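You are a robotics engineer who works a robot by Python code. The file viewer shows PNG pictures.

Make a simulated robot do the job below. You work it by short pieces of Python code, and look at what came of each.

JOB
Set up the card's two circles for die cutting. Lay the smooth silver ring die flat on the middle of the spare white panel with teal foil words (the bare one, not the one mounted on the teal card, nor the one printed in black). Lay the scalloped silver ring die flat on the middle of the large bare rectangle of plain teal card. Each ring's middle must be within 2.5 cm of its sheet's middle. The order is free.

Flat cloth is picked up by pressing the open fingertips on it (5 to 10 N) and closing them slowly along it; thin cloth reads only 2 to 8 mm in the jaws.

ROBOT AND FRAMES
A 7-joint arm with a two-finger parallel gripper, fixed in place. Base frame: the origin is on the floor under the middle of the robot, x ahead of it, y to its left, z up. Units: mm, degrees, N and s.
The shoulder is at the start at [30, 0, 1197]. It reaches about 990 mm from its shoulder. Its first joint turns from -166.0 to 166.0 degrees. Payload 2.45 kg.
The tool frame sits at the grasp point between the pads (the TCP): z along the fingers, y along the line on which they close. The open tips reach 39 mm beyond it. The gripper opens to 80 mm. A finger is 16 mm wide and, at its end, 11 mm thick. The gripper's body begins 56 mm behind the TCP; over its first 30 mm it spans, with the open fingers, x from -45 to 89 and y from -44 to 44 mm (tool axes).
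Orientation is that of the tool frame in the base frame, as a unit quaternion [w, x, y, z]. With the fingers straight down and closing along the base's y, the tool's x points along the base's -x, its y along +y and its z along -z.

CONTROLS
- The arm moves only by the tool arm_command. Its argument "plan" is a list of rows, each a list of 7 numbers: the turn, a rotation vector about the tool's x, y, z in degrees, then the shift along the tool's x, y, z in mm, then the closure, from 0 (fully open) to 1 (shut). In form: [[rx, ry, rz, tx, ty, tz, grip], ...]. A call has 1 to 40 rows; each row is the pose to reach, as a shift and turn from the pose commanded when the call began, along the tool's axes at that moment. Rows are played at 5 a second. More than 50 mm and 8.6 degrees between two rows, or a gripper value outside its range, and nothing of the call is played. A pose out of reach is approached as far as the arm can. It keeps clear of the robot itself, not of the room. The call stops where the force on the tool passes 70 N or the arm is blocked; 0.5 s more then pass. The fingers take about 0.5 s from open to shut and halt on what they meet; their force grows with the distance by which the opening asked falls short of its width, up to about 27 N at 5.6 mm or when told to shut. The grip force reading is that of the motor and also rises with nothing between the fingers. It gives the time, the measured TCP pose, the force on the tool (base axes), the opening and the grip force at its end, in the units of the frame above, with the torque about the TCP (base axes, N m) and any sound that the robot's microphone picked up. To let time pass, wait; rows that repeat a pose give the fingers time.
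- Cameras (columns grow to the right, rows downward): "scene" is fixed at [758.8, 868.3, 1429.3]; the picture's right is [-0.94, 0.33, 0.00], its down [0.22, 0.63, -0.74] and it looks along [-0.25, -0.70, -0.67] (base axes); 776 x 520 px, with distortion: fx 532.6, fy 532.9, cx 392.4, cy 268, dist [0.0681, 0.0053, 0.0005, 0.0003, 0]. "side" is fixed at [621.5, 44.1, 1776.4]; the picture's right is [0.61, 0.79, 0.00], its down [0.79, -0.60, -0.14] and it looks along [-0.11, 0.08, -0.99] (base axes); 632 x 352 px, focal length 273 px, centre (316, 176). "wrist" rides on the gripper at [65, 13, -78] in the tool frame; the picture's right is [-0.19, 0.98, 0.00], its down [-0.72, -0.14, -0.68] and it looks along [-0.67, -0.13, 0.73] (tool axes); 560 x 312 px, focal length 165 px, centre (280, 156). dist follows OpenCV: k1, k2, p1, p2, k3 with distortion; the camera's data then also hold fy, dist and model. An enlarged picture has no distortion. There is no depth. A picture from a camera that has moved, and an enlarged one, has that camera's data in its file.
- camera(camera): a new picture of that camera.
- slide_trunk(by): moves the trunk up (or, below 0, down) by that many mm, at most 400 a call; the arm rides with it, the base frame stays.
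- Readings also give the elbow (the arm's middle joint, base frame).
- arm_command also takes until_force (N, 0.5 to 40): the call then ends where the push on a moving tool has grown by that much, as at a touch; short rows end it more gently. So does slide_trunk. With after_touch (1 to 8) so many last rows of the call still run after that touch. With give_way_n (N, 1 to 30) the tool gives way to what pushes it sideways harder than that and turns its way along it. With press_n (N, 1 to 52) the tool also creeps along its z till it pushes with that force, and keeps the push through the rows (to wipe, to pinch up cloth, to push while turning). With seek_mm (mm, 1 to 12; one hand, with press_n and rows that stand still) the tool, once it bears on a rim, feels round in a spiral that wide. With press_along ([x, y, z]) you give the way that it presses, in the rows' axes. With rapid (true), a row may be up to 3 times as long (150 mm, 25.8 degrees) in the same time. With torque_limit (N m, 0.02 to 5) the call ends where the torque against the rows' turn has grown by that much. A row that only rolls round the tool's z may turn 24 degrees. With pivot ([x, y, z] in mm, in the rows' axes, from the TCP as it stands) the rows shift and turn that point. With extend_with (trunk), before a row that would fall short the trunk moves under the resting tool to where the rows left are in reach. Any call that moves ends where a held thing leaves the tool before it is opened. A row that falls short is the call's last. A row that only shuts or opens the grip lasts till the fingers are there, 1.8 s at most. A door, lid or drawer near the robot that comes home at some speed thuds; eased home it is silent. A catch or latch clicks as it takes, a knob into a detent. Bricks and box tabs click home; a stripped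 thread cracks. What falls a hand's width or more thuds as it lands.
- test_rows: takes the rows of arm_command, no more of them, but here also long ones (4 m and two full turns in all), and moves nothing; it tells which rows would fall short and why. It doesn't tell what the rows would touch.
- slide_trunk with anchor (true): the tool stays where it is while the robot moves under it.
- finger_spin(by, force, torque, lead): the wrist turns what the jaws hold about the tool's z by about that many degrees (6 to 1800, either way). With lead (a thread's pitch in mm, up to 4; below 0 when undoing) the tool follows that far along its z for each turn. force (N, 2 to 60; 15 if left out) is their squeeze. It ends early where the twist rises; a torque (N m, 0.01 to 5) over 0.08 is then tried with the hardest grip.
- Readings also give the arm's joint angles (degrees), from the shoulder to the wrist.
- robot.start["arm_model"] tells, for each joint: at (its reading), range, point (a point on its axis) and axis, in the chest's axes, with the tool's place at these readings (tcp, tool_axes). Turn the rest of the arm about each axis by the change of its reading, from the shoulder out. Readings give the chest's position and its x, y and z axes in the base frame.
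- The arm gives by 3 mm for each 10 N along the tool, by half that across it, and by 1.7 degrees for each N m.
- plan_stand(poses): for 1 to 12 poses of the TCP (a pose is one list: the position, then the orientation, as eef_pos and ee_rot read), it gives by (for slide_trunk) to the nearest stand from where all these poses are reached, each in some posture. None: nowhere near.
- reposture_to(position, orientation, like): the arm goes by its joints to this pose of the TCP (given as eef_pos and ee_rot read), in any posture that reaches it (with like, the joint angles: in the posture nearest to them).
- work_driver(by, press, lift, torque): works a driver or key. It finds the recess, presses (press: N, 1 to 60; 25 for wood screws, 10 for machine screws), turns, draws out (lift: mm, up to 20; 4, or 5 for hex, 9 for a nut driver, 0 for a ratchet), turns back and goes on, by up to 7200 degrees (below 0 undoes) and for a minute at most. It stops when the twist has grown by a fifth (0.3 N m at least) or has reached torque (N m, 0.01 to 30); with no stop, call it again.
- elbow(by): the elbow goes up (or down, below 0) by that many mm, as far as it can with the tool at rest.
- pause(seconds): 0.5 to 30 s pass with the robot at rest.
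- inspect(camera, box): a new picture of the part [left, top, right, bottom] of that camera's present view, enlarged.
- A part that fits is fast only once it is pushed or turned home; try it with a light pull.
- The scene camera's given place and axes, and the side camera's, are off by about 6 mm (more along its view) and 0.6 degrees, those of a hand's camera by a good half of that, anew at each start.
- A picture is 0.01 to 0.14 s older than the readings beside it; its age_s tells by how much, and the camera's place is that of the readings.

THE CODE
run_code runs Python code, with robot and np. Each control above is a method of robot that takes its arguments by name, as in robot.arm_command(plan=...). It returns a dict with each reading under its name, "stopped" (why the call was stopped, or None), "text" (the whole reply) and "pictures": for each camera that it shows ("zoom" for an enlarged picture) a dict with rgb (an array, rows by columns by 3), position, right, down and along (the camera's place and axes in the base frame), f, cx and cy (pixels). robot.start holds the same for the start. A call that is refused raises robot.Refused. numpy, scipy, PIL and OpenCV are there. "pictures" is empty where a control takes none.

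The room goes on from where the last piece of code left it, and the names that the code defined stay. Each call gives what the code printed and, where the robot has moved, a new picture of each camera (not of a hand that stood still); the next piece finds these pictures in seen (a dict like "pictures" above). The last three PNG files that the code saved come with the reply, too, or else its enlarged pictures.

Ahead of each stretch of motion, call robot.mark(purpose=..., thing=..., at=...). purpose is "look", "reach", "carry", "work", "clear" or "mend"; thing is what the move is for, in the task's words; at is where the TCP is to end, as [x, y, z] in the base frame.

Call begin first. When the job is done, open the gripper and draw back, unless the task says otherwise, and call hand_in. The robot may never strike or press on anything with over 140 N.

Request:
begin()

```text
The code runs in /workdir/runs/start0.
time_s: 0.0
eef_pos: [240.2, 376.8, 1007.4]
ee_rot: [-0.001, -0.001, 1.0, 0.0]
ft_force: [0.1, -1.0, 0.2]
torque: [0.04, 0.0, 0.01]
grip_width: 79.8
gripper_force: 0.0
joint angles: [-54.2, 29.7, 7.8, 124.8, -8.8, 26.1, 68.9]
elbow: [162.8, 191.4, 1531.4]
trunk travel left (down, up): [-226.0, 314.0]
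chest position: [0.6, -0.0, 1195.5]
chest axes: [[1.0, -0.0002, -0.0003], [0.0002, 1.0, -0.0002], [0.0003, 0.0002, 1.0]]
at 0 s; pictures: scene, wrist, side
```

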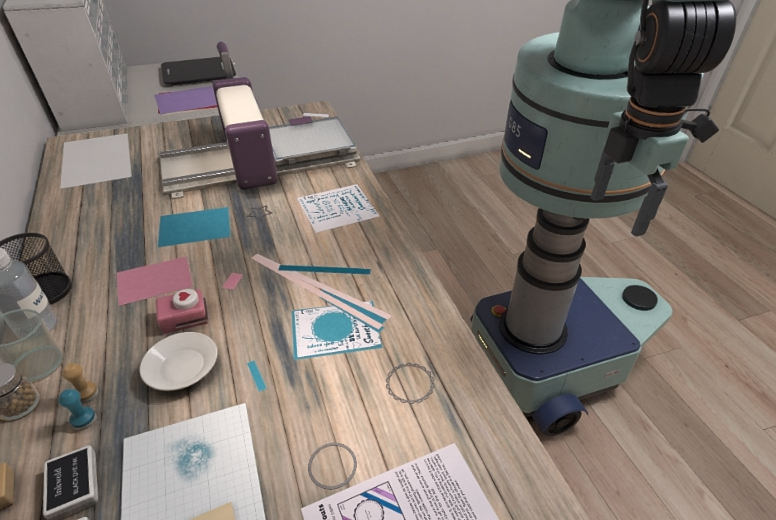

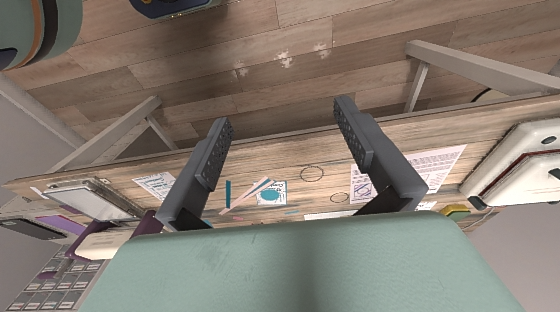

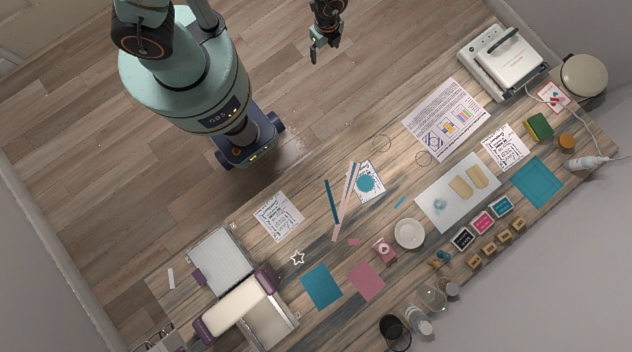

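```python
from PIL import Image
import cv2
print(robot.start.keys())
print(robot.start['arm_model'])
Z={}
def zoom(cam,box,name):
    r=robot.inspect(camera=cam,box=box)
    p=r['pictures']['zoom']; Z[name]=p
    Image.fromarray(p['rgb']).save(name+'.png')
    print(name,p['rgb'].shape,{k:v for k,v in p.items() if k!='rgb'})
    return p
zoom('side',[470,110,580,220],'a')
zoom('side',[245,185,375,315],'b')
zoom('scene',[280,170,400,250],'c')
```

```text
dict_keys(['stopped', 'text', 'time_s', 'eef_pos', 'ee_rot', 'ft_force', 'torque', 'grip_width', 'gripper_force', 'joint angles', 'elbow', 'trunk travel left (down, up)', 'chest position', 'chest axes', 'pictures', 'arm_model'])
{'at': [-54.23, 29.65, 7.81, 124.78, -8.8, 26.06, 68.95], 'range': [[-164.0, 164.0], [-84.0, 118.0], [-147.0, 147.0], [2.0, 147.0], [-164.0, 164.0], [-115.0, 115.0], [-172.0, 172.0]], 'point': [[29.7, -0.2, -172.8], [29.7, -0.2, 0.3], [64.9, 48.6, 106.0], [162.5, 193.3, 333.5], [199.6, 273.0, 243.0], [239.9, 377.5, 14.4], [239.9, 377.5, -55.6]], 'axis': [[0.0003, 0.0002, -1.0], [-0.8113, 0.5846, -0.0001], [0.289, 0.4012, 0.8692], [-0.8729, 0.4833, 0.0671], [0.1581, 0.4102, -0.8982], [-0.9332, 0.3594, -0.0001], [0.0002, 0.0003, -1.0]], 'slides': [False, False, False, False, False, False, False], 'tcp': [240.0, 377.5, -189.3], 'tool_axes': [[-1.0, 0.0002, -0.0002], [0.0002, 1.0, 0.0003], [0.0002, 0.0003, -1.0]]}
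a (352, 632, 3) {'position': array([ 621.5,   44.1, 1776.4]), 'right': array([0.6078, 0.7941, 0.    ]), 'down': array([ 0.7865, -0.602 , -0.1381]), 'along': array([-0.1097,  0.0839, -0.9904]), 'f': 874.1, 'cx': -352.8, 'cy': 211.2, 'age_s': 0.106}
b (352, 632, 3) {'position': array([ 621.5,   44.1, 1776.4]), 'right': array([0.6078, 0.7941, 0.    ]), 'down': array([ 0.7865, -0.602 , -0.1381]), 'along': array([-0.1097,  0.0839, -0.9904]), 'f': 739.6, 'cx': 332.2, 'cy': -24.4, 'age_s': 0.106}
c (519, 776, 3) {'position': array([ 758.8,  868.3, 1429.3]), 'right': array([-0.9426,  0.3341,  0.    ]), 'down': array([ 0.2236,  0.6309, -0.743 ]), 'along': array([-0.2482, -0.7003, -0.6693]), 'f': 3453.8, 'cx': 726.5, 'cy': 634.6, 'age_s': 0.111}
at 0 s; pictures: a.png, b.png, c.png
```

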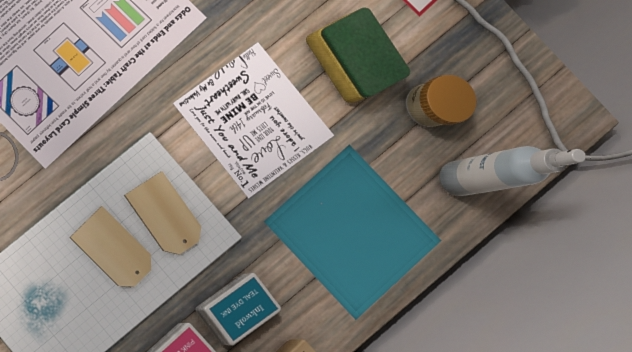

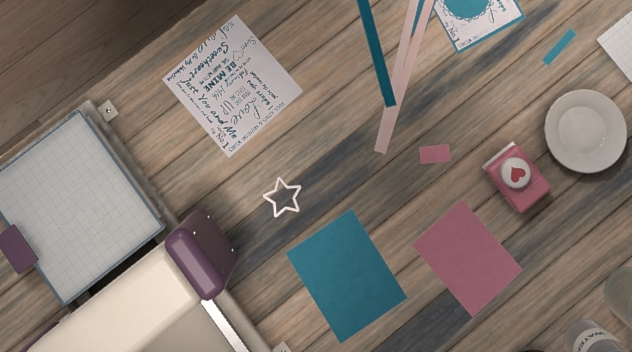

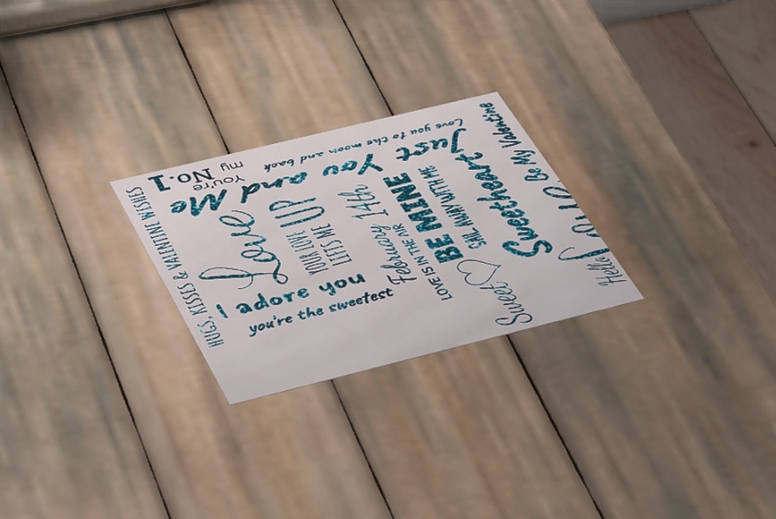

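```python
zoom('side',[505,153,570,212],'d')
zoom('scene',[365,345,455,420],'e')
zoom('scene',[290,428,380,503],'f')
```

```text
d (352, 632, 3) {'position': array([ 621.5,   44.1, 1776.4]), 'right': array([0.6078, 0.7941, 0.    ]), 'down': array([ 0.7865, -0.602 , -0.1381]), 'along': array([-0.1097,  0.0839, -0.9904]), 'f': 1629.7, 'cx': -1005.5, 'cy': 137.2, 'age_s': 0.106}
e (519, 776, 3) {'position': array([ 758.8,  868.3, 1429.3]), 'right': array([-0.9426,  0.3341,  0.    ]), 'down': array([ 0.2236,  0.6309, -0.743 ]), 'along': array([-0.2482, -0.7003, -0.6693]), 'f': 3724.2, 'cx': 265.3, 'cy': -536.7, 'age_s': 0.111}
f (519, 776, 3) {'position': array([ 758.8,  868.3, 1429.3]), 'right': array([-0.9426,  0.3341,  0.    ]), 'down': array([ 0.2236,  0.6309, -0.743 ]), 'along': array([-0.2482, -0.7003, -0.6693]), 'f': 3778.4, 'cx': 791.8, 'cy': -1124.5, 'age_s': 0.111}
at 0 s; pictures: d.png, e.png, f.png
```

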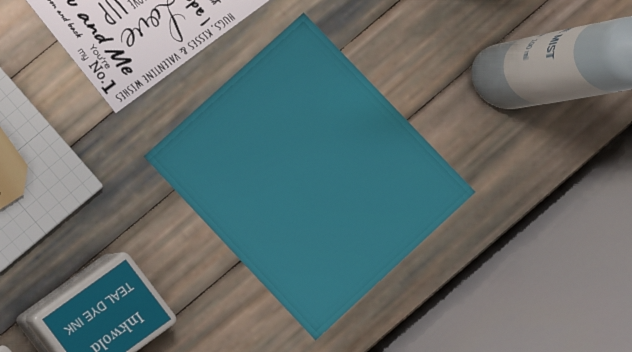

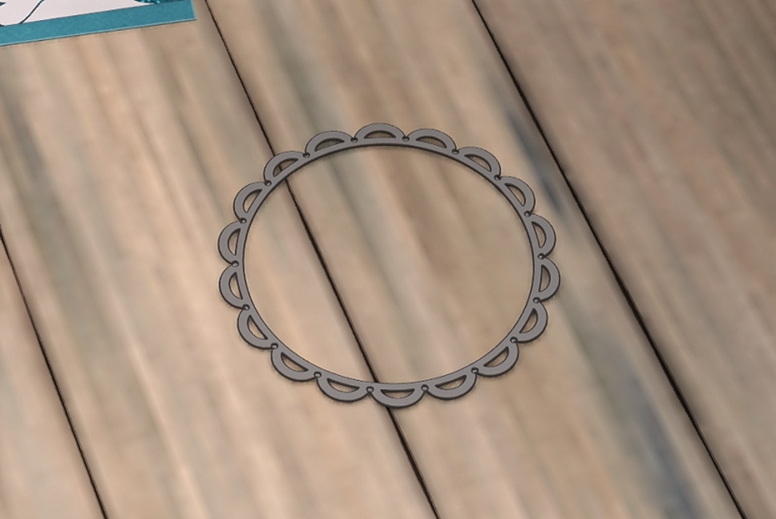

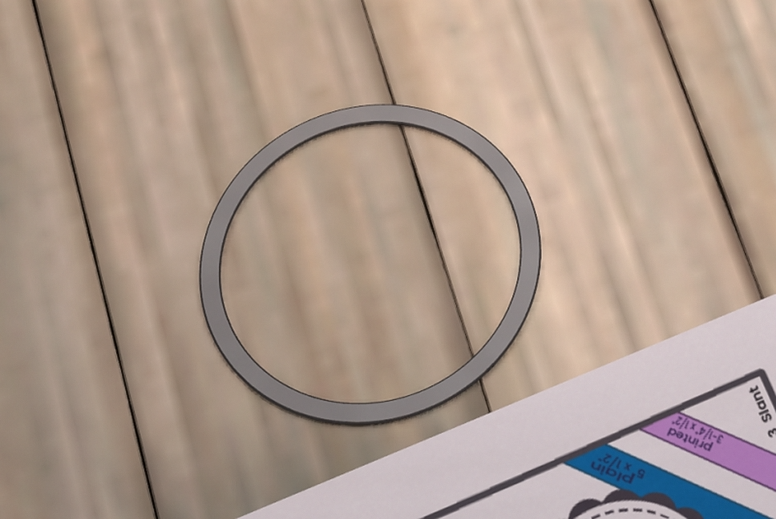

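```python
zoom('side',[360,122,445,180],'g')
zoom('scene',[140,190,260,265],'h')
zoom('wrist',[280,155,370,210],'i')
```

```text
g (352, 632, 3) {'position': array([ 621.5,   44.1, 1776.4]), 'right': array([0.6078, 0.7941, 0.    ]), 'down': array([ 0.7865, -0.602 , -0.1381]), 'along': array([-0.1097,  0.0839, -0.9904]), 'f': 1657.8, 'cx': -209.0, 'cy': 327.7, 'age_s': 0.106}
h (519, 776, 3) {'position': array([ 758.8,  868.3, 1429.3]), 'right': array([-0.9426,  0.3341,  0.    ]), 'down': array([ 0.2236,  0.6309, -0.743 ]), 'along': array([-0.2482, -0.7003, -0.6693]), 'f': 3531.1, 'cx': 1649.1, 'cy': 526.8, 'age_s': 0.111}
i (312, 560, 3) {'position': array([ 176.6,  391.3, 1084.3]), 'right': array([1.947e-01, 9.809e-01, 1.000e-04]), 'down': array([ 0.718 , -0.1426,  0.6813]), 'along': array([ 0.6683, -0.1326, -0.732 ]), 'f': 934.9, 'cx': 24.7, 'cy': 5.7, 'age_s': 0.125}
at 0 s; pictures: g.png, h.png, i.png
```

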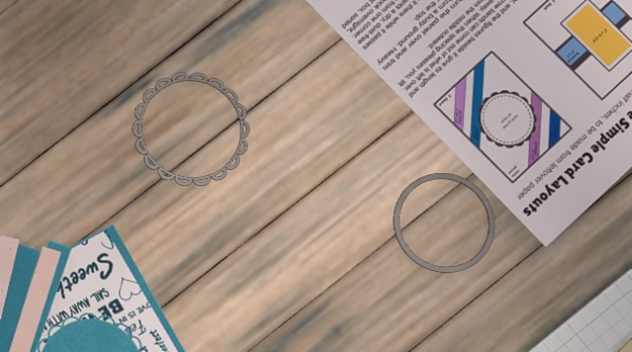

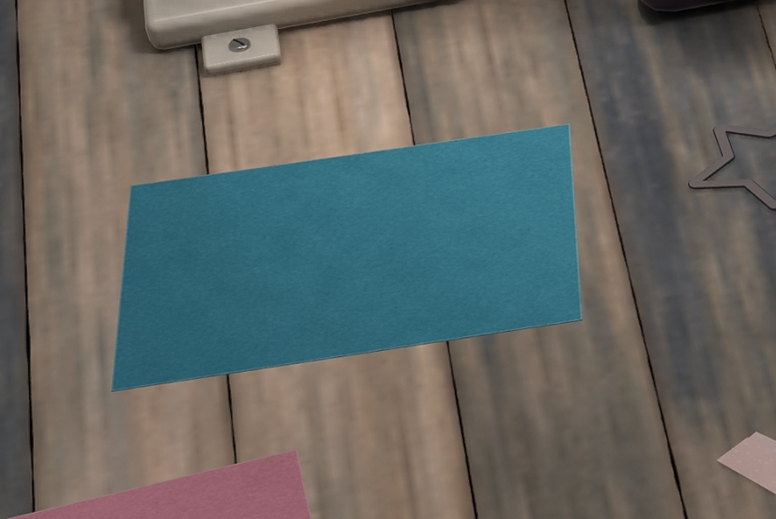

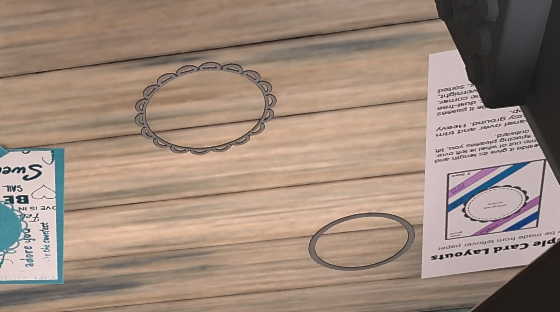

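```python
def ray(p,u,v):
    d=p['along']+p['right']*(u-p['cx'])/p['f']+p['down']*(v-p['cy'])/p['f']
    return np.array(p['position'],float),d/np.linalg.norm(d)
def tri(*obs):
    A=np.zeros((3,3));b=np.zeros(3);R=[]
    for n,u,v in obs:
        o,d=ray(Z[n],u,v);M=np.eye(3)-np.outer(d,d);A+=M;b+=M@o;R.append((o,M))
    x=np.linalg.solve(A,b)
    return x.round(1),[round(np.linalg.norm(M@(x-o)),1) for o,M in R]
def onz(p,u,v,z):
    o,d=ray(p,u,v);return o+d*(z-o[2])/d[2]
print('scal',tri(('e',389,264),('g',191,129),('i',206,108)))
print('smooth',tri(('f',370,263),('g',444,222),('i',362,241)))
print('scal',tri(('e',389,264),('g',191,129)))
print('smooth',tri(('f',370,263),('g',444,222)))
for a,b in [((110,182),(228,157)),((497,92),(163,78)),((644,298),(237,14)),((230,404),(303,91))]:
    print('panel',tri(('c',*a),('b',*b)))
for a,b in [((131,185),(341,343)),((570,124),(287,254)),((582,320),(352,209)),((112,391),(407,297))]:
    print('teal',tri(('h',*a),('b',*b)))
```

```text
scal (array([566.5, 412.3, 752.5]), [np.float64(4.4), np.float64(5.8), np.float64(3.9)])
smooth (array([711. , 500.7, 753.3]), [np.float64(5.7), np.float64(7.1), np.float64(4.6)])
scal (array([564.2, 411.6, 744.6]), [np.float64(3.5), np.float64(3.5)])
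smooth (array([709.9, 501. , 744. ]), [np.float64(4.7), np.float64(4.7)])
panel (array([ 624. , -132.8,  749.2]), [np.float64(5.0), np.float64(5.0)])
panel (array([ 483.5, -140.7,  750.6]), [np.float64(4.2), np.float64(4.2)])
panel (array([473.6,  -7.6, 750. ]), [np.float64(3.5), np.float64(3.5)])
panel (array([614.5,   1.4, 749.2]), [np.float64(4.2), np.float64(4.2)])
teal (array([ 906.4, -155.4,  751.9]), [np.float64(5.8), np.float64(5.8)])
teal (array([ 771.9, -144.4,  751.5]), [np.float64(3.6), np.float64(3.6)])
teal (array([779.8, -40.6, 749.7]), [np.float64(4.6), np.float64(4.6)])
teal (array([915. , -51.4, 750.1]), [np.float64(6.4), np.float64(6.4)])
at 0 s; pictures: none, as the robot has not moved
```

```python
zoom('scene',[570,100,730,245],'j')
zoom('wrist',[150,80,440,240],'k')
zoom('side',[295,10,360,70],'l')
for n,pts in [('e',[(218,246),(560,278),(380,123),(398,407)]),('f',[(199,278),(541,250),(385,104),(358,424)]),('g',[(133,128),(250,128),(196,72),(186,186)]),('g',[(393,222),(495,222),(443,173),(445,273)])]:
    P=np.array([onz(Z[n],u,v,751) for u,v in pts]);print(n,P.mean(0).round(1),np.linalg.norm(P[0]-P[1]),np.linalg.norm(P[2]-P[3]))
```

```text
j (519, 776, 3) {'position': array([ 758.8,  868.3, 1429.3]), 'right': array([-0.9426,  0.3341,  0.    ]), 'down': array([ 0.2236,  0.6309, -0.743 ]), 'along': array([-0.2482, -0.7003, -0.6693]), 'f': 1932.5, 'cx': -525.9, 'cy': 600.8, 'age_s': 0.111}
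k (312, 560, 3) {'position': array([ 176.6,  391.3, 1084.3]), 'right': array([1.947e-01, 9.809e-01, 1.000e-04]), 'down': array([ 0.718 , -0.1426,  0.6813]), 'along': array([ 0.6683, -0.1326, -0.732 ]), 'f': 318.3, 'cx': 251.0, 'cy': 148.3, 'age_s': 0.125}
l (352, 632, 3) {'position': array([ 621.5,   44.1, 1776.4]), 'right': array([0.6078, 0.7941, 0.    ]), 'down': array([ 0.7865, -0.602 , -0.1381]), 'along': array([-0.1097,  0.0839, -0.9904]), 'f': 1602.5, 'cx': 248.5, 'cy': 973.9, 'age_s': 0.106}
e [569.3 414.6 751. ] 75.44557321454718 75.34132219818086
f [714.7 503.8 751. ] 64.93458810497437 64.76634205624052
g [560.9 410.6 751. ] 74.31843646775893 74.87558283119336
g [704.8 498.4 751. ] 64.27357765403973 64.22411960030323
at 0 s; pictures: j.png, k.png, l.png
```

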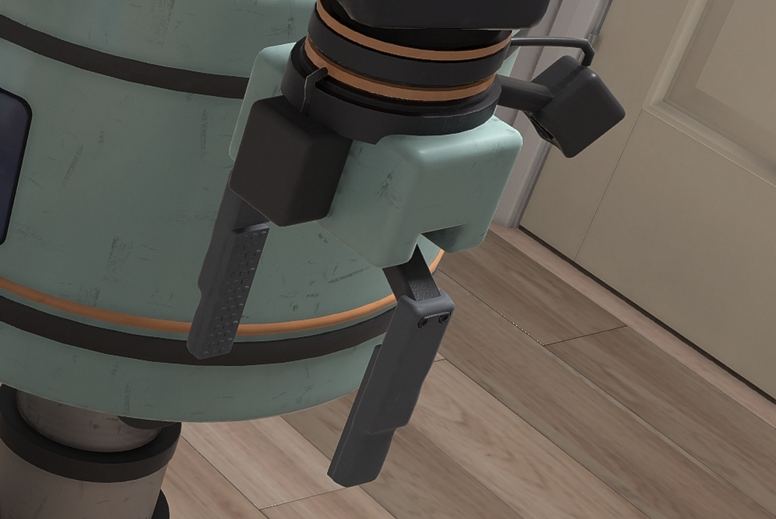

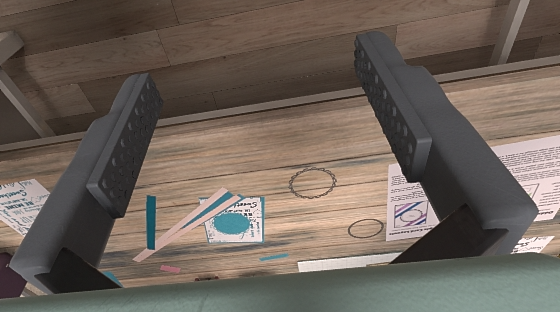

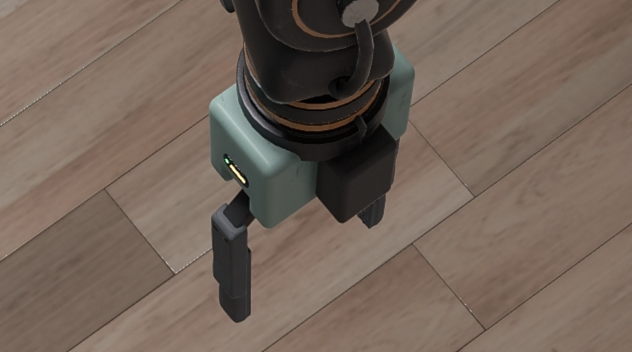

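```python
zoom('wrist',[195,105,260,160],'m')
zoom('wrist',[315,85,380,140],'n')
zoom('scene',[580,170,680,240],'o')
print(robot.start['text'])
```

```text
m (312, 560, 3) {'position': array([ 176.6,  391.3, 1084.3]), 'right': array([1.947e-01, 9.809e-01, 1.000e-04]), 'down': array([ 0.718 , -0.1426,  0.6813]), 'along': array([ 0.6683, -0.1326, -0.732 ]), 'f': 934.9, 'cx': 577.8, 'cy': 289.3, 'age_s': 0.125}
n (312, 560, 3) {'position': array([ 176.6,  391.3, 1084.3]), 'right': array([1.947e-01, 9.809e-01, 1.000e-04]), 'down': array([ 0.718 , -0.1426,  0.6813]), 'along': array([ 0.6683, -0.1326, -0.732 ]), 'f': 934.9, 'cx': -102.9, 'cy': 402.8, 'age_s': 0.125}
o (519, 776, 3) {'position': array([ 758.8,  868.3, 1429.3]), 'right': array([-0.9426,  0.3341,  0.    ]), 'down': array([ 0.2236,  0.6309, -0.743 ]), 'along': array([-0.2482, -0.7003, -0.6693]), 'f': 3983.3, 'cx': -1360.4, 'cy': 725.2, 'age_s': 0.111}
time_s: 0.0
eef_pos: [240.2, 376.8, 1007.4]
ee_rot: [-0.001, -0.001, 1.0, 0.0]
ft_force: [0.1, -1.0, 0.2]
torque: [0.04, 0.0, 0.01]
grip_width: 79.8
gripper_force: 0.0
joint angles: [-54.2, 29.7, 7.8, 124.8, -8.8, 26.1, 68.9]
elbow: [162.8, 191.4, 1531.4]
trunk travel left (down, up): [-226.0, 314.0]
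chest position: [0.6, -0.0, 1195.5]
chest axes: [[1.0, -0.0002, -0.0003], [0.0002, 1.0, -0.0002], [0.0003, 0.0002, 1.0]]
at 0 s; pictures: m.png, n.png, o.png
```

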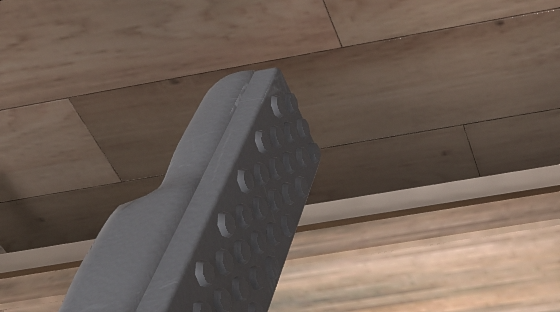

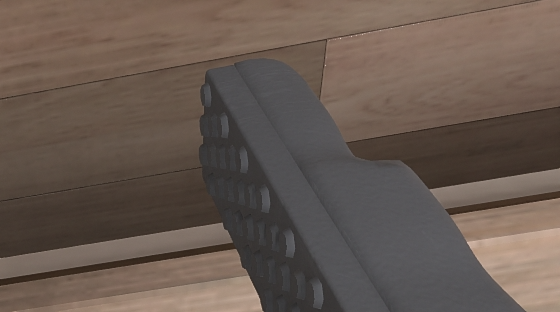

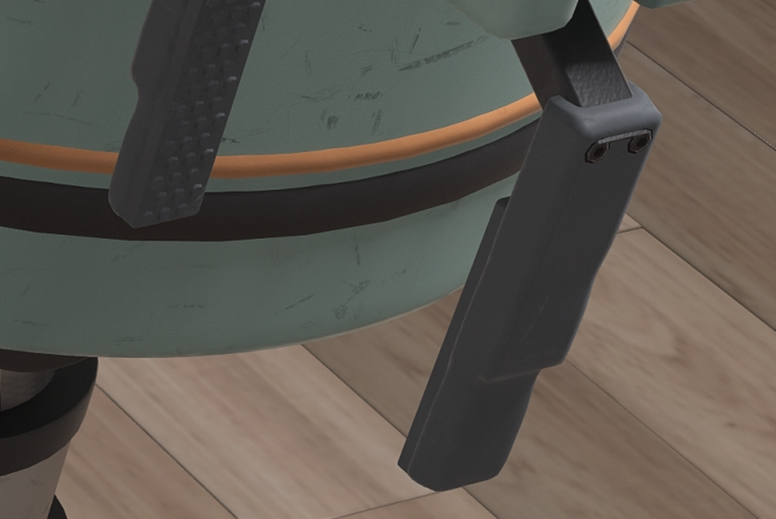

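```python
from scipy.spatial.transform import Rotation as Rot, Slerp
def ori(psi,th):
    p,t=np.radians([psi,th])
    z=np.array([np.sin(t)*np.cos(p),np.sin(t)*np.sin(p),-np.cos(t)]);y=np.array([-np.sin(p),np.cos(p),0]);x=np.cross(y,z)
    return np.c_[x,y,z]
def quat(R):
    q=Rot.from_matrix(R).as_quat();return [q[3],q[0],q[1],q[2]]
def Rq(q): return Rot.from_quat([q[1],q[2],q[3],q[0]]).as_matrix()
def tcp_for(c,R,off=(7,0,39)): return np.array(c,float)-R@np.array(off,float)
print('paper edge',[onz(Z['f'],*p,751).round(1) for p in [(238,519),(776,295)]])
for name,c,psi in [('smooth',(711,501,750),36.4),('smooth',(711,501,750),45),('teal',(843,-98,750),-7)]:
    for th in [0,8,10,12,14,16,18,20,22,25]:
        R=ori(psi,th)
        try:
            r=robot.plan_stand(poses=[list(map(float,list(tcp_for(c,R))+quat(R)))])
            print(name,psi,th,r['text'][:200].replace('\n',' | '))
        except robot.Refused as e: print(name,th,'ref',e)
```

```text
paper edge [array([750.1, 543.8, 751. ]), array([644.2, 536. , 751. ])]
smooth 36.4 0 by: None
smooth 36.4 8 by: None
smooth 36.4 10 by: None
smooth 36.4 12 by: None
smooth 36.4 14 by: None
smooth 36.4 16 by: None
smooth 36.4 18 by: None
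smooth 36.4 20 by: None
smooth 36.4 22 by: None
smooth 36.4 25 by: None
smooth 45 0 by: None
smooth 45 8 by: None
smooth 45 10 by: None
smooth 45 12 by: None
smooth 45 14 by: None
smooth 45 16 by: None
smooth 45 18 by: None
smooth 45 20 by: None
smooth 45 22 by: None
smooth 45 25 by: None
teal -7 0 by: None
teal -7 8 by: None
teal -7 10 by: None
teal -7 12 by: None
teal -7 14 by: None
teal -7 16 by: None
teal -7 18 by: None
teal -7 20 by: -200.0
teal -7 22 by: -200.0
teal -7 25 by: -200.0
at 0 s; pictures: scene, wrist, side
```

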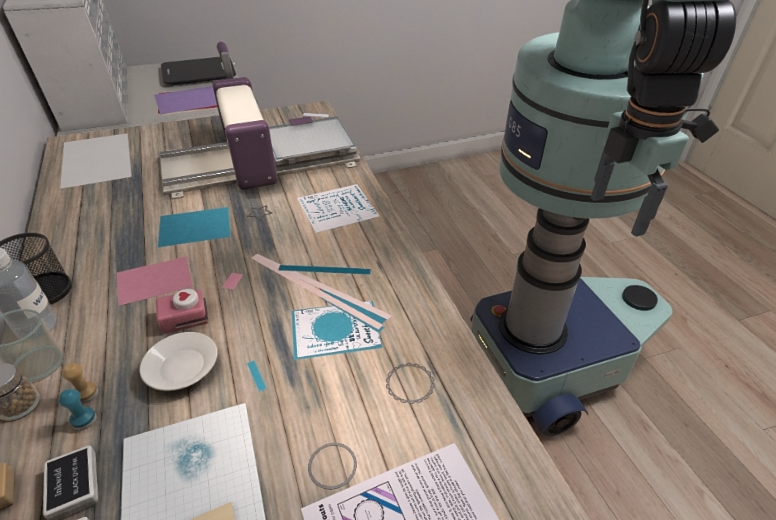

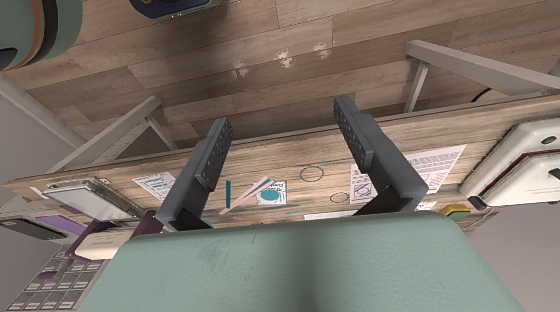

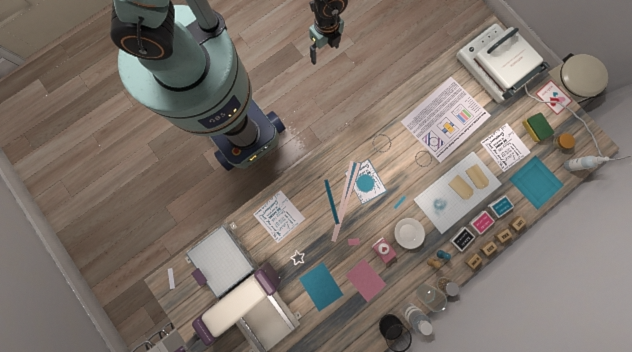

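```python
AM=robot.start['arm_model']
def fk(q,chest=np.array([0.6,0,1195.5]),full=False):
    R=np.eye(3);t=np.zeros(3);pts=[]
    for i in range(7):
        a=np.array(AM['axis'][i]);p=np.array(AM['point'][i])
        pts.append(R@p+t+chest)
        Ri=Rot.from_rotvec(a/np.linalg.norm(a)*np.radians(q[i]-AM['at'][i])).as_matrix()
        t=R@(p-Ri@p)+t;R=R@Ri
    P=R@np.array(AM['tcp'])+t+chest;RR=R@np.array(AM['tool_axes']).T
    return (P,RR,pts) if full else (P,RR)
for e in [2,5,10,15,20,25,30,35,40,50]:
    q=list(AM['at']);q[3]=e
    P,R,pts=fk(q,full=True);print(e,np.linalg.norm(pts[5]-pts[1]).round(1))
P0=np.array(robot.start['eef_pos']);R0=Rq(robot.start['ee_rot'])
def row(P,R,g,P0,R0):
    return [float(v) for v in list(np.degrees(Rot.from_matrix(R0.T@R).as_rotvec()))+list(R0.T@(np.array(P)-P0))+[g]]
for name,c,psi in [('smooth',(711,501,750),36.4),('teal',(843,-98,750),-7)]:
    for th in [8,10,12,14,16,18,20,22,25,28,32]:
        R=ori(psi,th)
        for dz in (215,):
            r=robot.test_rows(plan=[row(tcp_for(c,R)+[0,0,dz],R,0,P0,R0)])
            print(name,psi,th,dz,r['text'][:400].replace('\n',' | '))
```

```text
2 781.3
5 782.7
10 784.0
15 783.7
20 781.9
25 778.7
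30 774.0
35 767.8
40 760.1
50 740.5
smooth 36.4 8 215 would fall short: row 1 (row 1: the arm is stretched; short by 38.0 mm and 3.0 degrees; no clear posture reaches the last pose from here; it does with the tool turned by [18.0, -24.0, 0.0] degrees about the base axes; with extend_with the robot looks for a place from which the rows are in reach)
smooth 36.4 10 215 would fall short: row 1 (row 1: the arm is stretched; short by 29.0 mm and 2.0 degrees; no clear posture reaches the last pose from here; it does with the tool turned by [18.0, -24.0, 0.0] degrees about the base axes; with extend_with the robot looks for a place from which the rows are in reach)
smooth 36.4 12 215 would fall short: row 1 (row 1: the arm is stretched; short by 20.0 mm and 2.0 degrees; no clear posture reaches the last pose from here; it does with the tool turned by [18.0, -24.0, 0.0] degrees about the base axes; with extend_with the robot looks for a place from which the rows are in reach)
smooth 36.4 14 215 would fall short: row 1 (row 1: the arm is stretched; short by 10.0 mm and 1.0 degrees; no clear posture reaches the last pose from here; it does with the tool turned by [18.0, -24.0, 0.0] degrees about the base axes; with extend_with the robot looks for a place from which the rows are in reach)
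smooth 36.4 16 215 every row is in reach
smooth 36.4 18 215 every row is in reach
smooth 36.4 20 215 every row is in reach
smooth 36.4 22 215 every row is in reach
smooth 36.4 25 215 every row is in reach
smooth 36.4 28 215 every row is in reach
smooth 36.4 32 215 every row is in reach
teal -7 8 215 would fall short: row 1 (row 1: the arm is stretched; short by 9.0 mm and 0.0 degrees; no clear posture reaches the last pose from here; it does with the tool turned by [18.0, -24.0, 3.0] degrees about the base axes; with extend_with the robot looks for a place from which the rows are in reach)
teal -7 10 215 every row is in reach
teal -7 12 215 every row is in reach
teal -7 14 215 every row is in reach
teal -7 16 215 every row is in reach
teal -7 18 215 every row is in reach
teal -7 20 215 every row is in reach
teal -7 22 215 every row is in reach
teal -7 25 215 every row is in reach
teal -7 28 215 every row is in reach
teal -7 32 215 every row is in reach
at 0 s; pictures: scene, wrist, side
```

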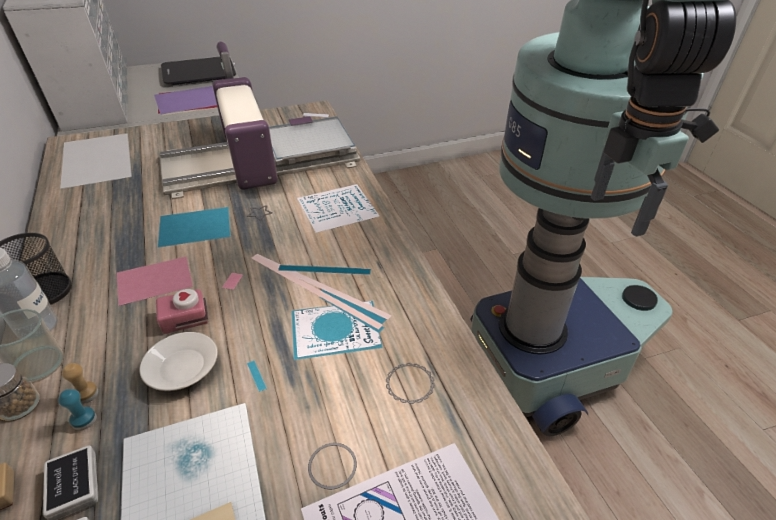

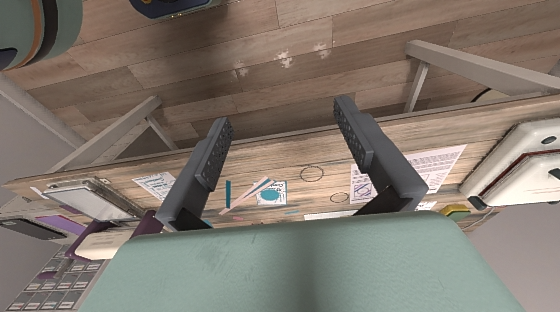

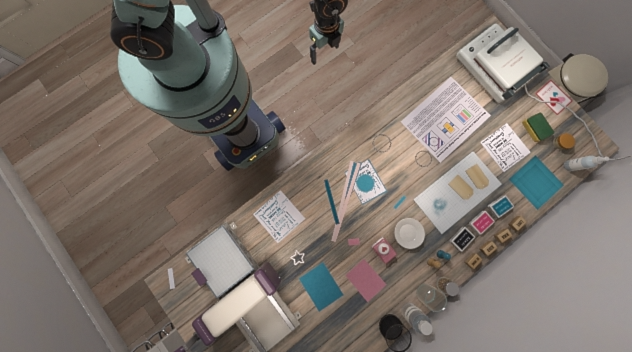

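```python
S={'r':robot.start}
def cur():
    r=S['r'];return np.array(r['eef_pos'],float),Rq(r['ee_rot'])
def show(r):
    S['r']=r
    print({k:r.get(k) for k in ['stopped','time_s','eef_pos','ee_rot','ft_force','torque','grip_width','gripper_force','joint angles','chest position']})
def ease(n):
    t=np.arange(1,n+1)/n;return 0.5-0.5*np.cos(np.pi*t)
def line(P,R,g,n,g0=None):
    Pc,Rc=cur();sl=Slerp([0,1],Rot.from_matrix([Rc,R]))
    return [row(Pc+(np.array(P)-Pc)*s,sl(min(s,1)).as_matrix(),g,Pc,Rc) for s in ease(n)]
def proj(p,X):
    d=np.array(X,float)-p['position'];z=d@p['along']
    return np.stack([p['cx']+p['f']*(d@p['right'])/z,p['cy']+p['f']*(d@p['down'])/z],-1)
POSE={n:(P0,R0) for n in 'ikmn'}
def wzoom(X,rad,name):
    r=robot.camera(camera='wrist');p=r['pictures']['wrist']
    a=np.linspace(0,2*np.pi,24);uv=proj(p,np.array(X)+rad*np.c_[np.cos(a),np.sin(a),0*a])
    lo=np.maximum(uv.min(0),0);hi=np.minimum(uv.max(0),[560,312])
    POSE[name]=cur()
    return zoom('wrist',[int(lo[0]),int(lo[1]),int(hi[0]),int(hi[1])],name)
C1=np.array([711,501,750.]);R1=ori(45,20.5)
Pg=tcp_for(C1,R1)
Pa=Pg+[0,0,45]-R1[:,2]*10
rows=line(Pa+[0,0,170],R1,0.075,18)
t=robot.test_rows(plan=rows)['text'];print(t)
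assert 'every row' in t
robot.mark(purpose='reach',thing='smooth silver ring die',at=[float(v) for v in Pa])
show(robot.arm_command(plan=rows))
wzoom(C1,50,'w1');wzoom([566,412,750],55,'w1s')
assert S['r']['stopped'] is None
show(robot.slide_trunk(by=-170))
wzoom(C1,70,'w2');print(Pa,quat(R1))
```

```text
every row is in reach
{'stopped': None, 'time_s': 4.1, 'eef_pos': [704.6, 492.9, 1014.7], 'ee_rot': [0.163, -0.375, 0.91, 0.069], 'ft_force': [0.1, -1.2, 0.0], 'torque': [-0.01, -0.01, 0.02], 'grip_width': 73.9, 'gripper_force': 0.1, 'joint angles': [-29.0, 73.1, 21.8, 36.4, -20.5, 52.7, -3.1], 'chest position': [0.6, 0.1, 1195.5]}
w1 (312, 560, 3) {'position': array([ 634.5,  441.1, 1065.1]), 'right': array([-0.5633,  0.8233,  0.0698]), 'down': array([0.4117, 0.2065, 0.8877]), 'along': array([ 0.7164,  0.5288, -0.4553]), 'f': 1264.3, 'cx': 375.9, 'cy': 1196.7, 'age_s': 0.11}
Traceback (most recent call last):
  File "code9", line 30, in <module>
    wzoom(C1,50,'w1');wzoom([566,412,750],55,'w1s')
                      ~~~~~^^^^^^^^^^^^^^^^^^^^^^^^
  File "code9", line 21, in wzoom
    return zoom('wrist',[int(lo[0]),int(lo[1]),int(hi[0]),int(hi[1])],name)
  File "code1", line 7, in zoom
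    r=robot.inspect(camera=cam,box=box)
Refused: -216 is not a number from 0 to 312
at 4 s; pictures: scene, wrist, side, w1.png
```

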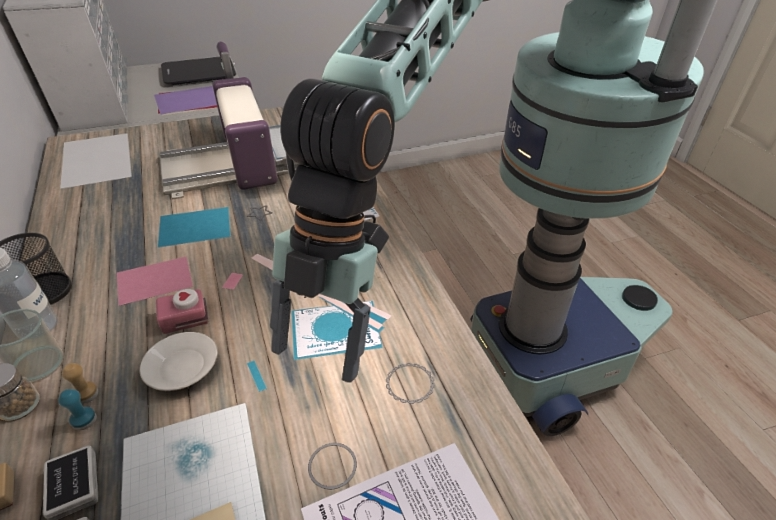

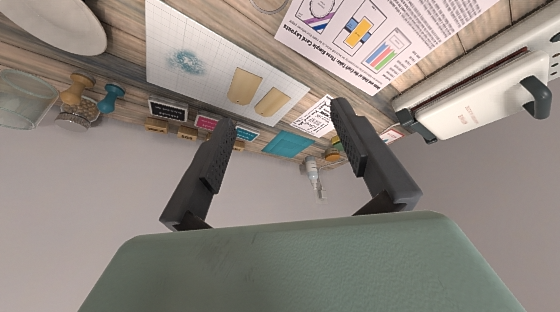

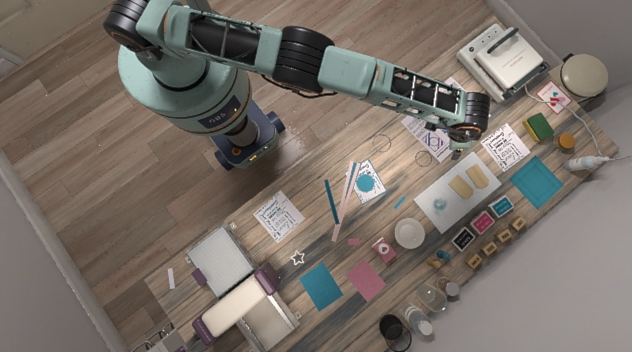

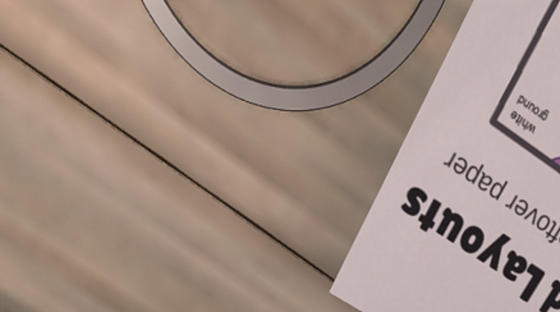

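```python
for n in ['m2','n2','o2']:POSE[n]=cur()
zoom('wrist',[195,105,260,160],'m2')
zoom('wrist',[315,85,380,140],'n2')
zoom('scene',[260,315,380,395],'o2')
```

```text
m2 (312, 560, 3) {'position': array([ 634.5,  441.1, 1065.1]), 'right': array([-0.5633,  0.8233,  0.0698]), 'down': array([0.4117, 0.2065, 0.8877]), 'along': array([ 0.7164,  0.5288, -0.4553]), 'f': 934.9, 'cx': 577.8, 'cy': 289.3, 'age_s': 0.11}
n2 (312, 560, 3) {'position': array([ 634.5,  441.1, 1065.1]), 'right': array([-0.5633,  0.8233,  0.0698]), 'down': array([0.4117, 0.2065, 0.8877]), 'along': array([ 0.7164,  0.5288, -0.4553]), 'f': 934.9, 'cx': -102.9, 'cy': 402.8, 'age_s': 0.11}
o2 (519, 776, 3) {'position': array([ 758.8,  868.3, 1429.3]), 'right': array([-0.9426,  0.3341,  0.    ]), 'down': array([ 0.2236,  0.6309, -0.743 ]), 'along': array([-0.2482, -0.7003, -0.6693]), 'f': 3460.9, 'cx': 856.3, 'cy': -303.0, 'age_s': 0.096}
at 4 s; pictures: m2.png, n2.png, o2.png
```

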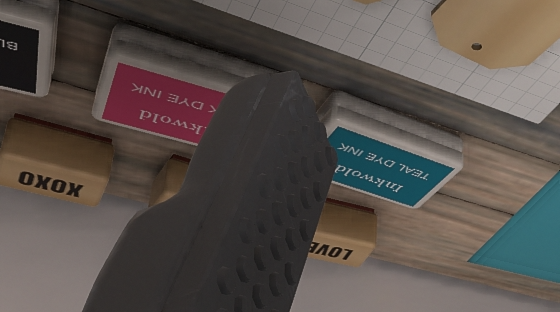

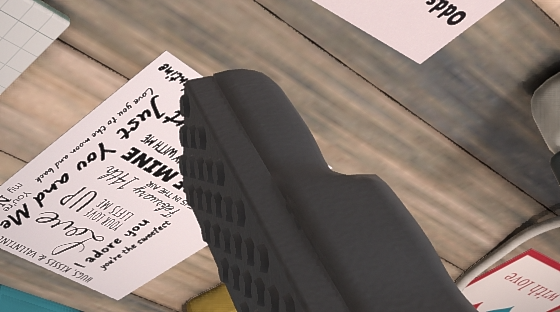

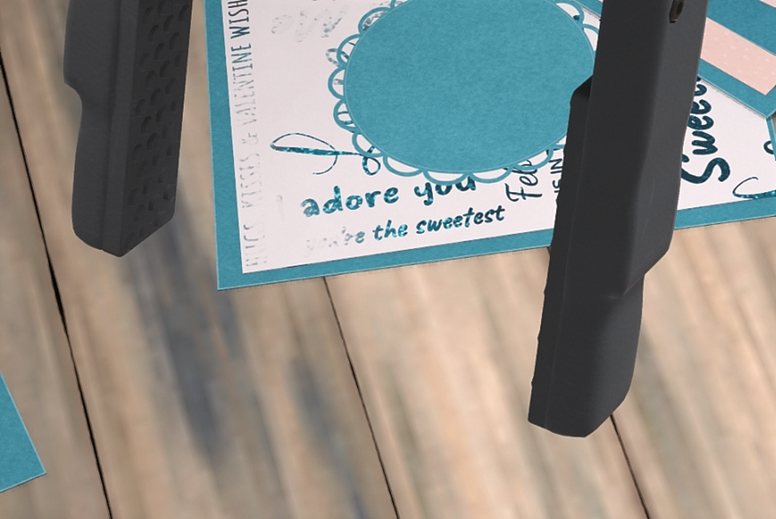

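```python
show(robot.slide_trunk(by=-170))
wzoom(C1,60,'w2');print(Pa,quat(R1))
POSE['o3']=cur();zoom('scene',[275,410,395,500],'o3')
```

```text
{'stopped': None, 'time_s': 7.2, 'eef_pos': [704.2, 494.2, 845.5], 'ee_rot': [0.163, -0.374, 0.91, 0.068], 'ft_force': [0.8, -0.1, -0.4], 'torque': [-0.02, 0.03, 0.01], 'grip_width': 73.9, 'gripper_force': 0.0, 'joint angles': [-28.8, 73.3, 22.6, 36.1, -21.5, 52.9, -2.9], 'chest position': [0.2, 0.1, 1028.2]}
w2 (312, 560, 3) {'position': array([633.6, 441.1, 894.9]), 'right': array([-0.562 ,  0.8244,  0.0681]), 'down': array([0.4103, 0.2062, 0.8883]), 'along': array([ 0.7183,  0.5272, -0.4541]), 'f': 467.5, 'cx': 297.0, 'cy': 442.5, 'age_s': 0.115}
[703.50222411 493.50222411 843.34838894] [np.float64(0.16439839960577382), np.float64(-0.3765760717622201), np.float64(0.9091350597135357), np.float64(0.06809604674914319)]
o3 (519, 776, 3) {'position': array([ 758.8,  868.3, 1429.3]), 'right': array([-0.9426,  0.3341,  0.    ]), 'down': array([ 0.2236,  0.6309, -0.743 ]), 'along': array([-0.2482, -0.7003, -0.6693]), 'f': 3139.3, 'cx': 723.7, 'cy': -829.5, 'age_s': 0.102}
at 7 s; pictures: scene, wrist, side, w2.png, o3.png
```

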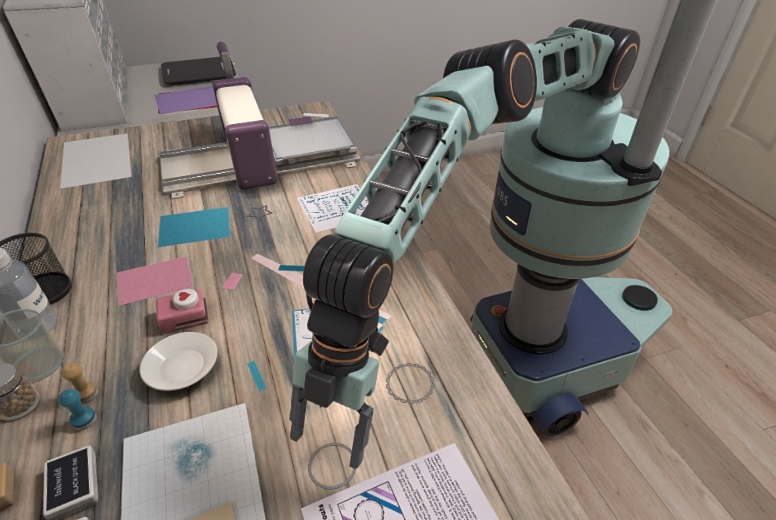

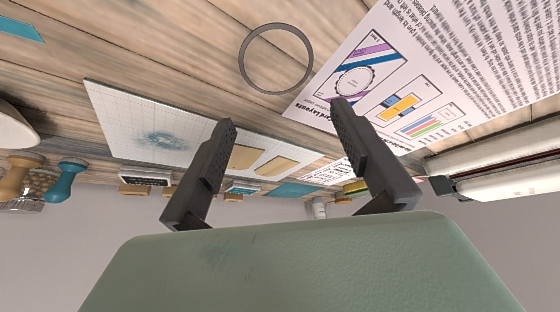

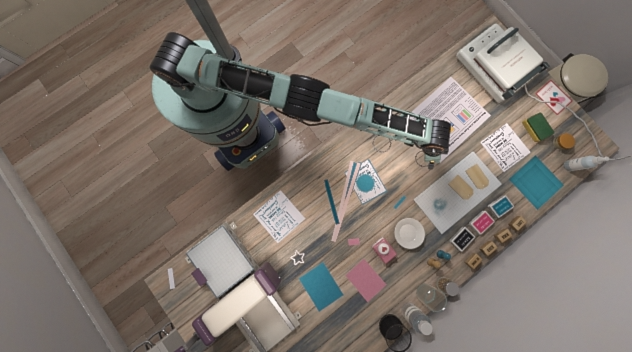

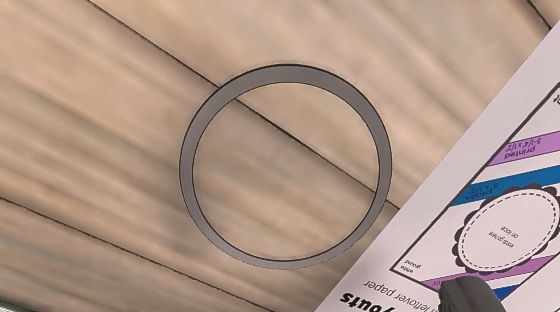

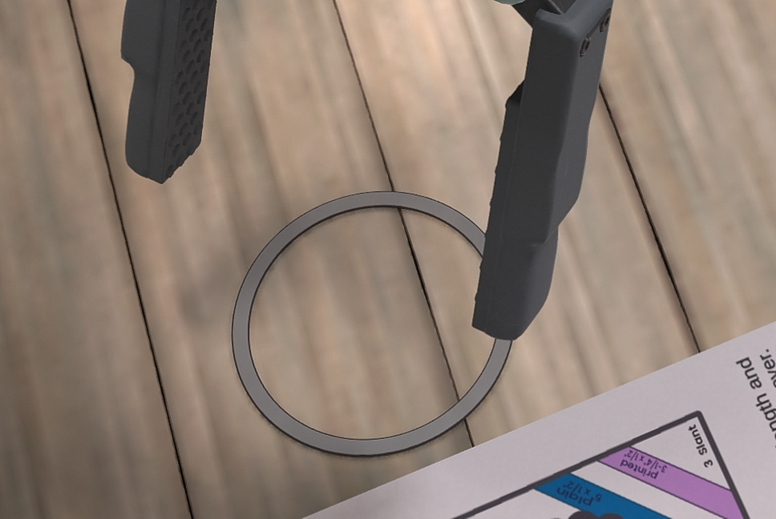

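```python
from scipy.optimize import least_squares
from scipy.ndimage import map_coordinates
r=robot.camera(camera='wrist');print(r['text']);print(r.keys())
def ring_pts(name,c,z=751,r0=20,r1=44,n=72,skip=None):
    p=Z[name];im=p['rgb'].astype(float);f=(im[...,0]-im[...,2])/(im.sum(2)/3+10);lum=im.mean(2)
    out=[]
    rr=np.arange(r0,r1,0.05)
    for a in np.linspace(0,2*np.pi,n,endpoint=False):
        X=np.c_[c[0]+rr*np.cos(a),c[1]+rr*np.sin(a),np.full(len(rr),z)]
        uv=proj(p,X)
        if uv.min()<1 or uv[:,0].max()>im.shape[1]-2 or uv[:,1].max()>im.shape[0]-2: continue
        L=map_coordinates(lum,[uv[:,1],uv[:,0]],order=1)
        best=None
        for k in range(66,96):
            s=L[:-k]+L[k:];i=s.argmin()
            if best is None or s[i]<best[0]:best=(s[i],i,i+k)
        out.append((X[best[1]]+X[best[2]])/2)
    return np.array(out)
def fitc(P):
    f=lambda x:np.hypot(P[:,0]-x[0],P[:,1]-x[1])-x[2]
    s=least_squares(f,[*P[:,:2].mean(0),30],loss='cauchy',f_scale=0.2);return s.x,np.abs(f(s.x))
RING={}
for name,uv in [('f',(370,263)),('g',(444,222)),('i',(362,241)),('w2',(286,178)),('o3',(373,322))]:
    c=onz(Z[name],*uv,751);P=ring_pts(name,c,r0=24,r1=36);x,e=fitc(P);print(name,x.round(2),np.median(e).round(2),(e<0.4).sum())
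    RING[name]=proj(Z[name],P[e<0.4])
# nominal wrist camera in tool frame
p=Z['m'];print(R0.T@(p['position']-P0),R0.T@p['right'],R0.T@p['down'],R0.T@p['along'])
for n in ['m2','w2']:
    p=Z[n];Pn,Rn=POSE[n];print(Rn.T@(p['position']-Pn),Rn.T@p['right'],Rn.T@p['down'],Rn.T@p['along'])
```

```text
taken
dict_keys(['stopped', 'text', 'taken', 'pictures'])
f [714.7  503.2   30.42] 0.04 71
g [704.59 498.32  30.05] 0.07 70
i [724.44 500.83  30.81] 0.08 70
w2 [710.94 501.51  32.  ] 0.06 63
o3 [714.69 503.06  30.38] 0.06 62
[ 63.72454535  14.62732455 -76.77267545] [-1.96660817e-01  9.80508639e-01 -4.91360817e-04] [-0.71634933 -0.14403435 -0.68273435] [-0.66949612 -0.1339378   0.7306622 ]
[ 63.28822265  12.84634545 -77.24624446] [-1.92721137e-01  9.81254279e-01  6.50429226e-04] [-0.71959032 -0.1408153  -0.6800818 ] [-0.66722724 -0.13149777  0.73326164]
[ 64.89252469  12.01177509 -76.73986903] [-1.92254643e-01  9.81404478e-01  6.10122312e-04] [-0.71846206 -0.14042746 -0.68120028] [-0.66850061 -0.13139754  0.73208139]
at 7 s; pictures: none, as the robot has not moved
```

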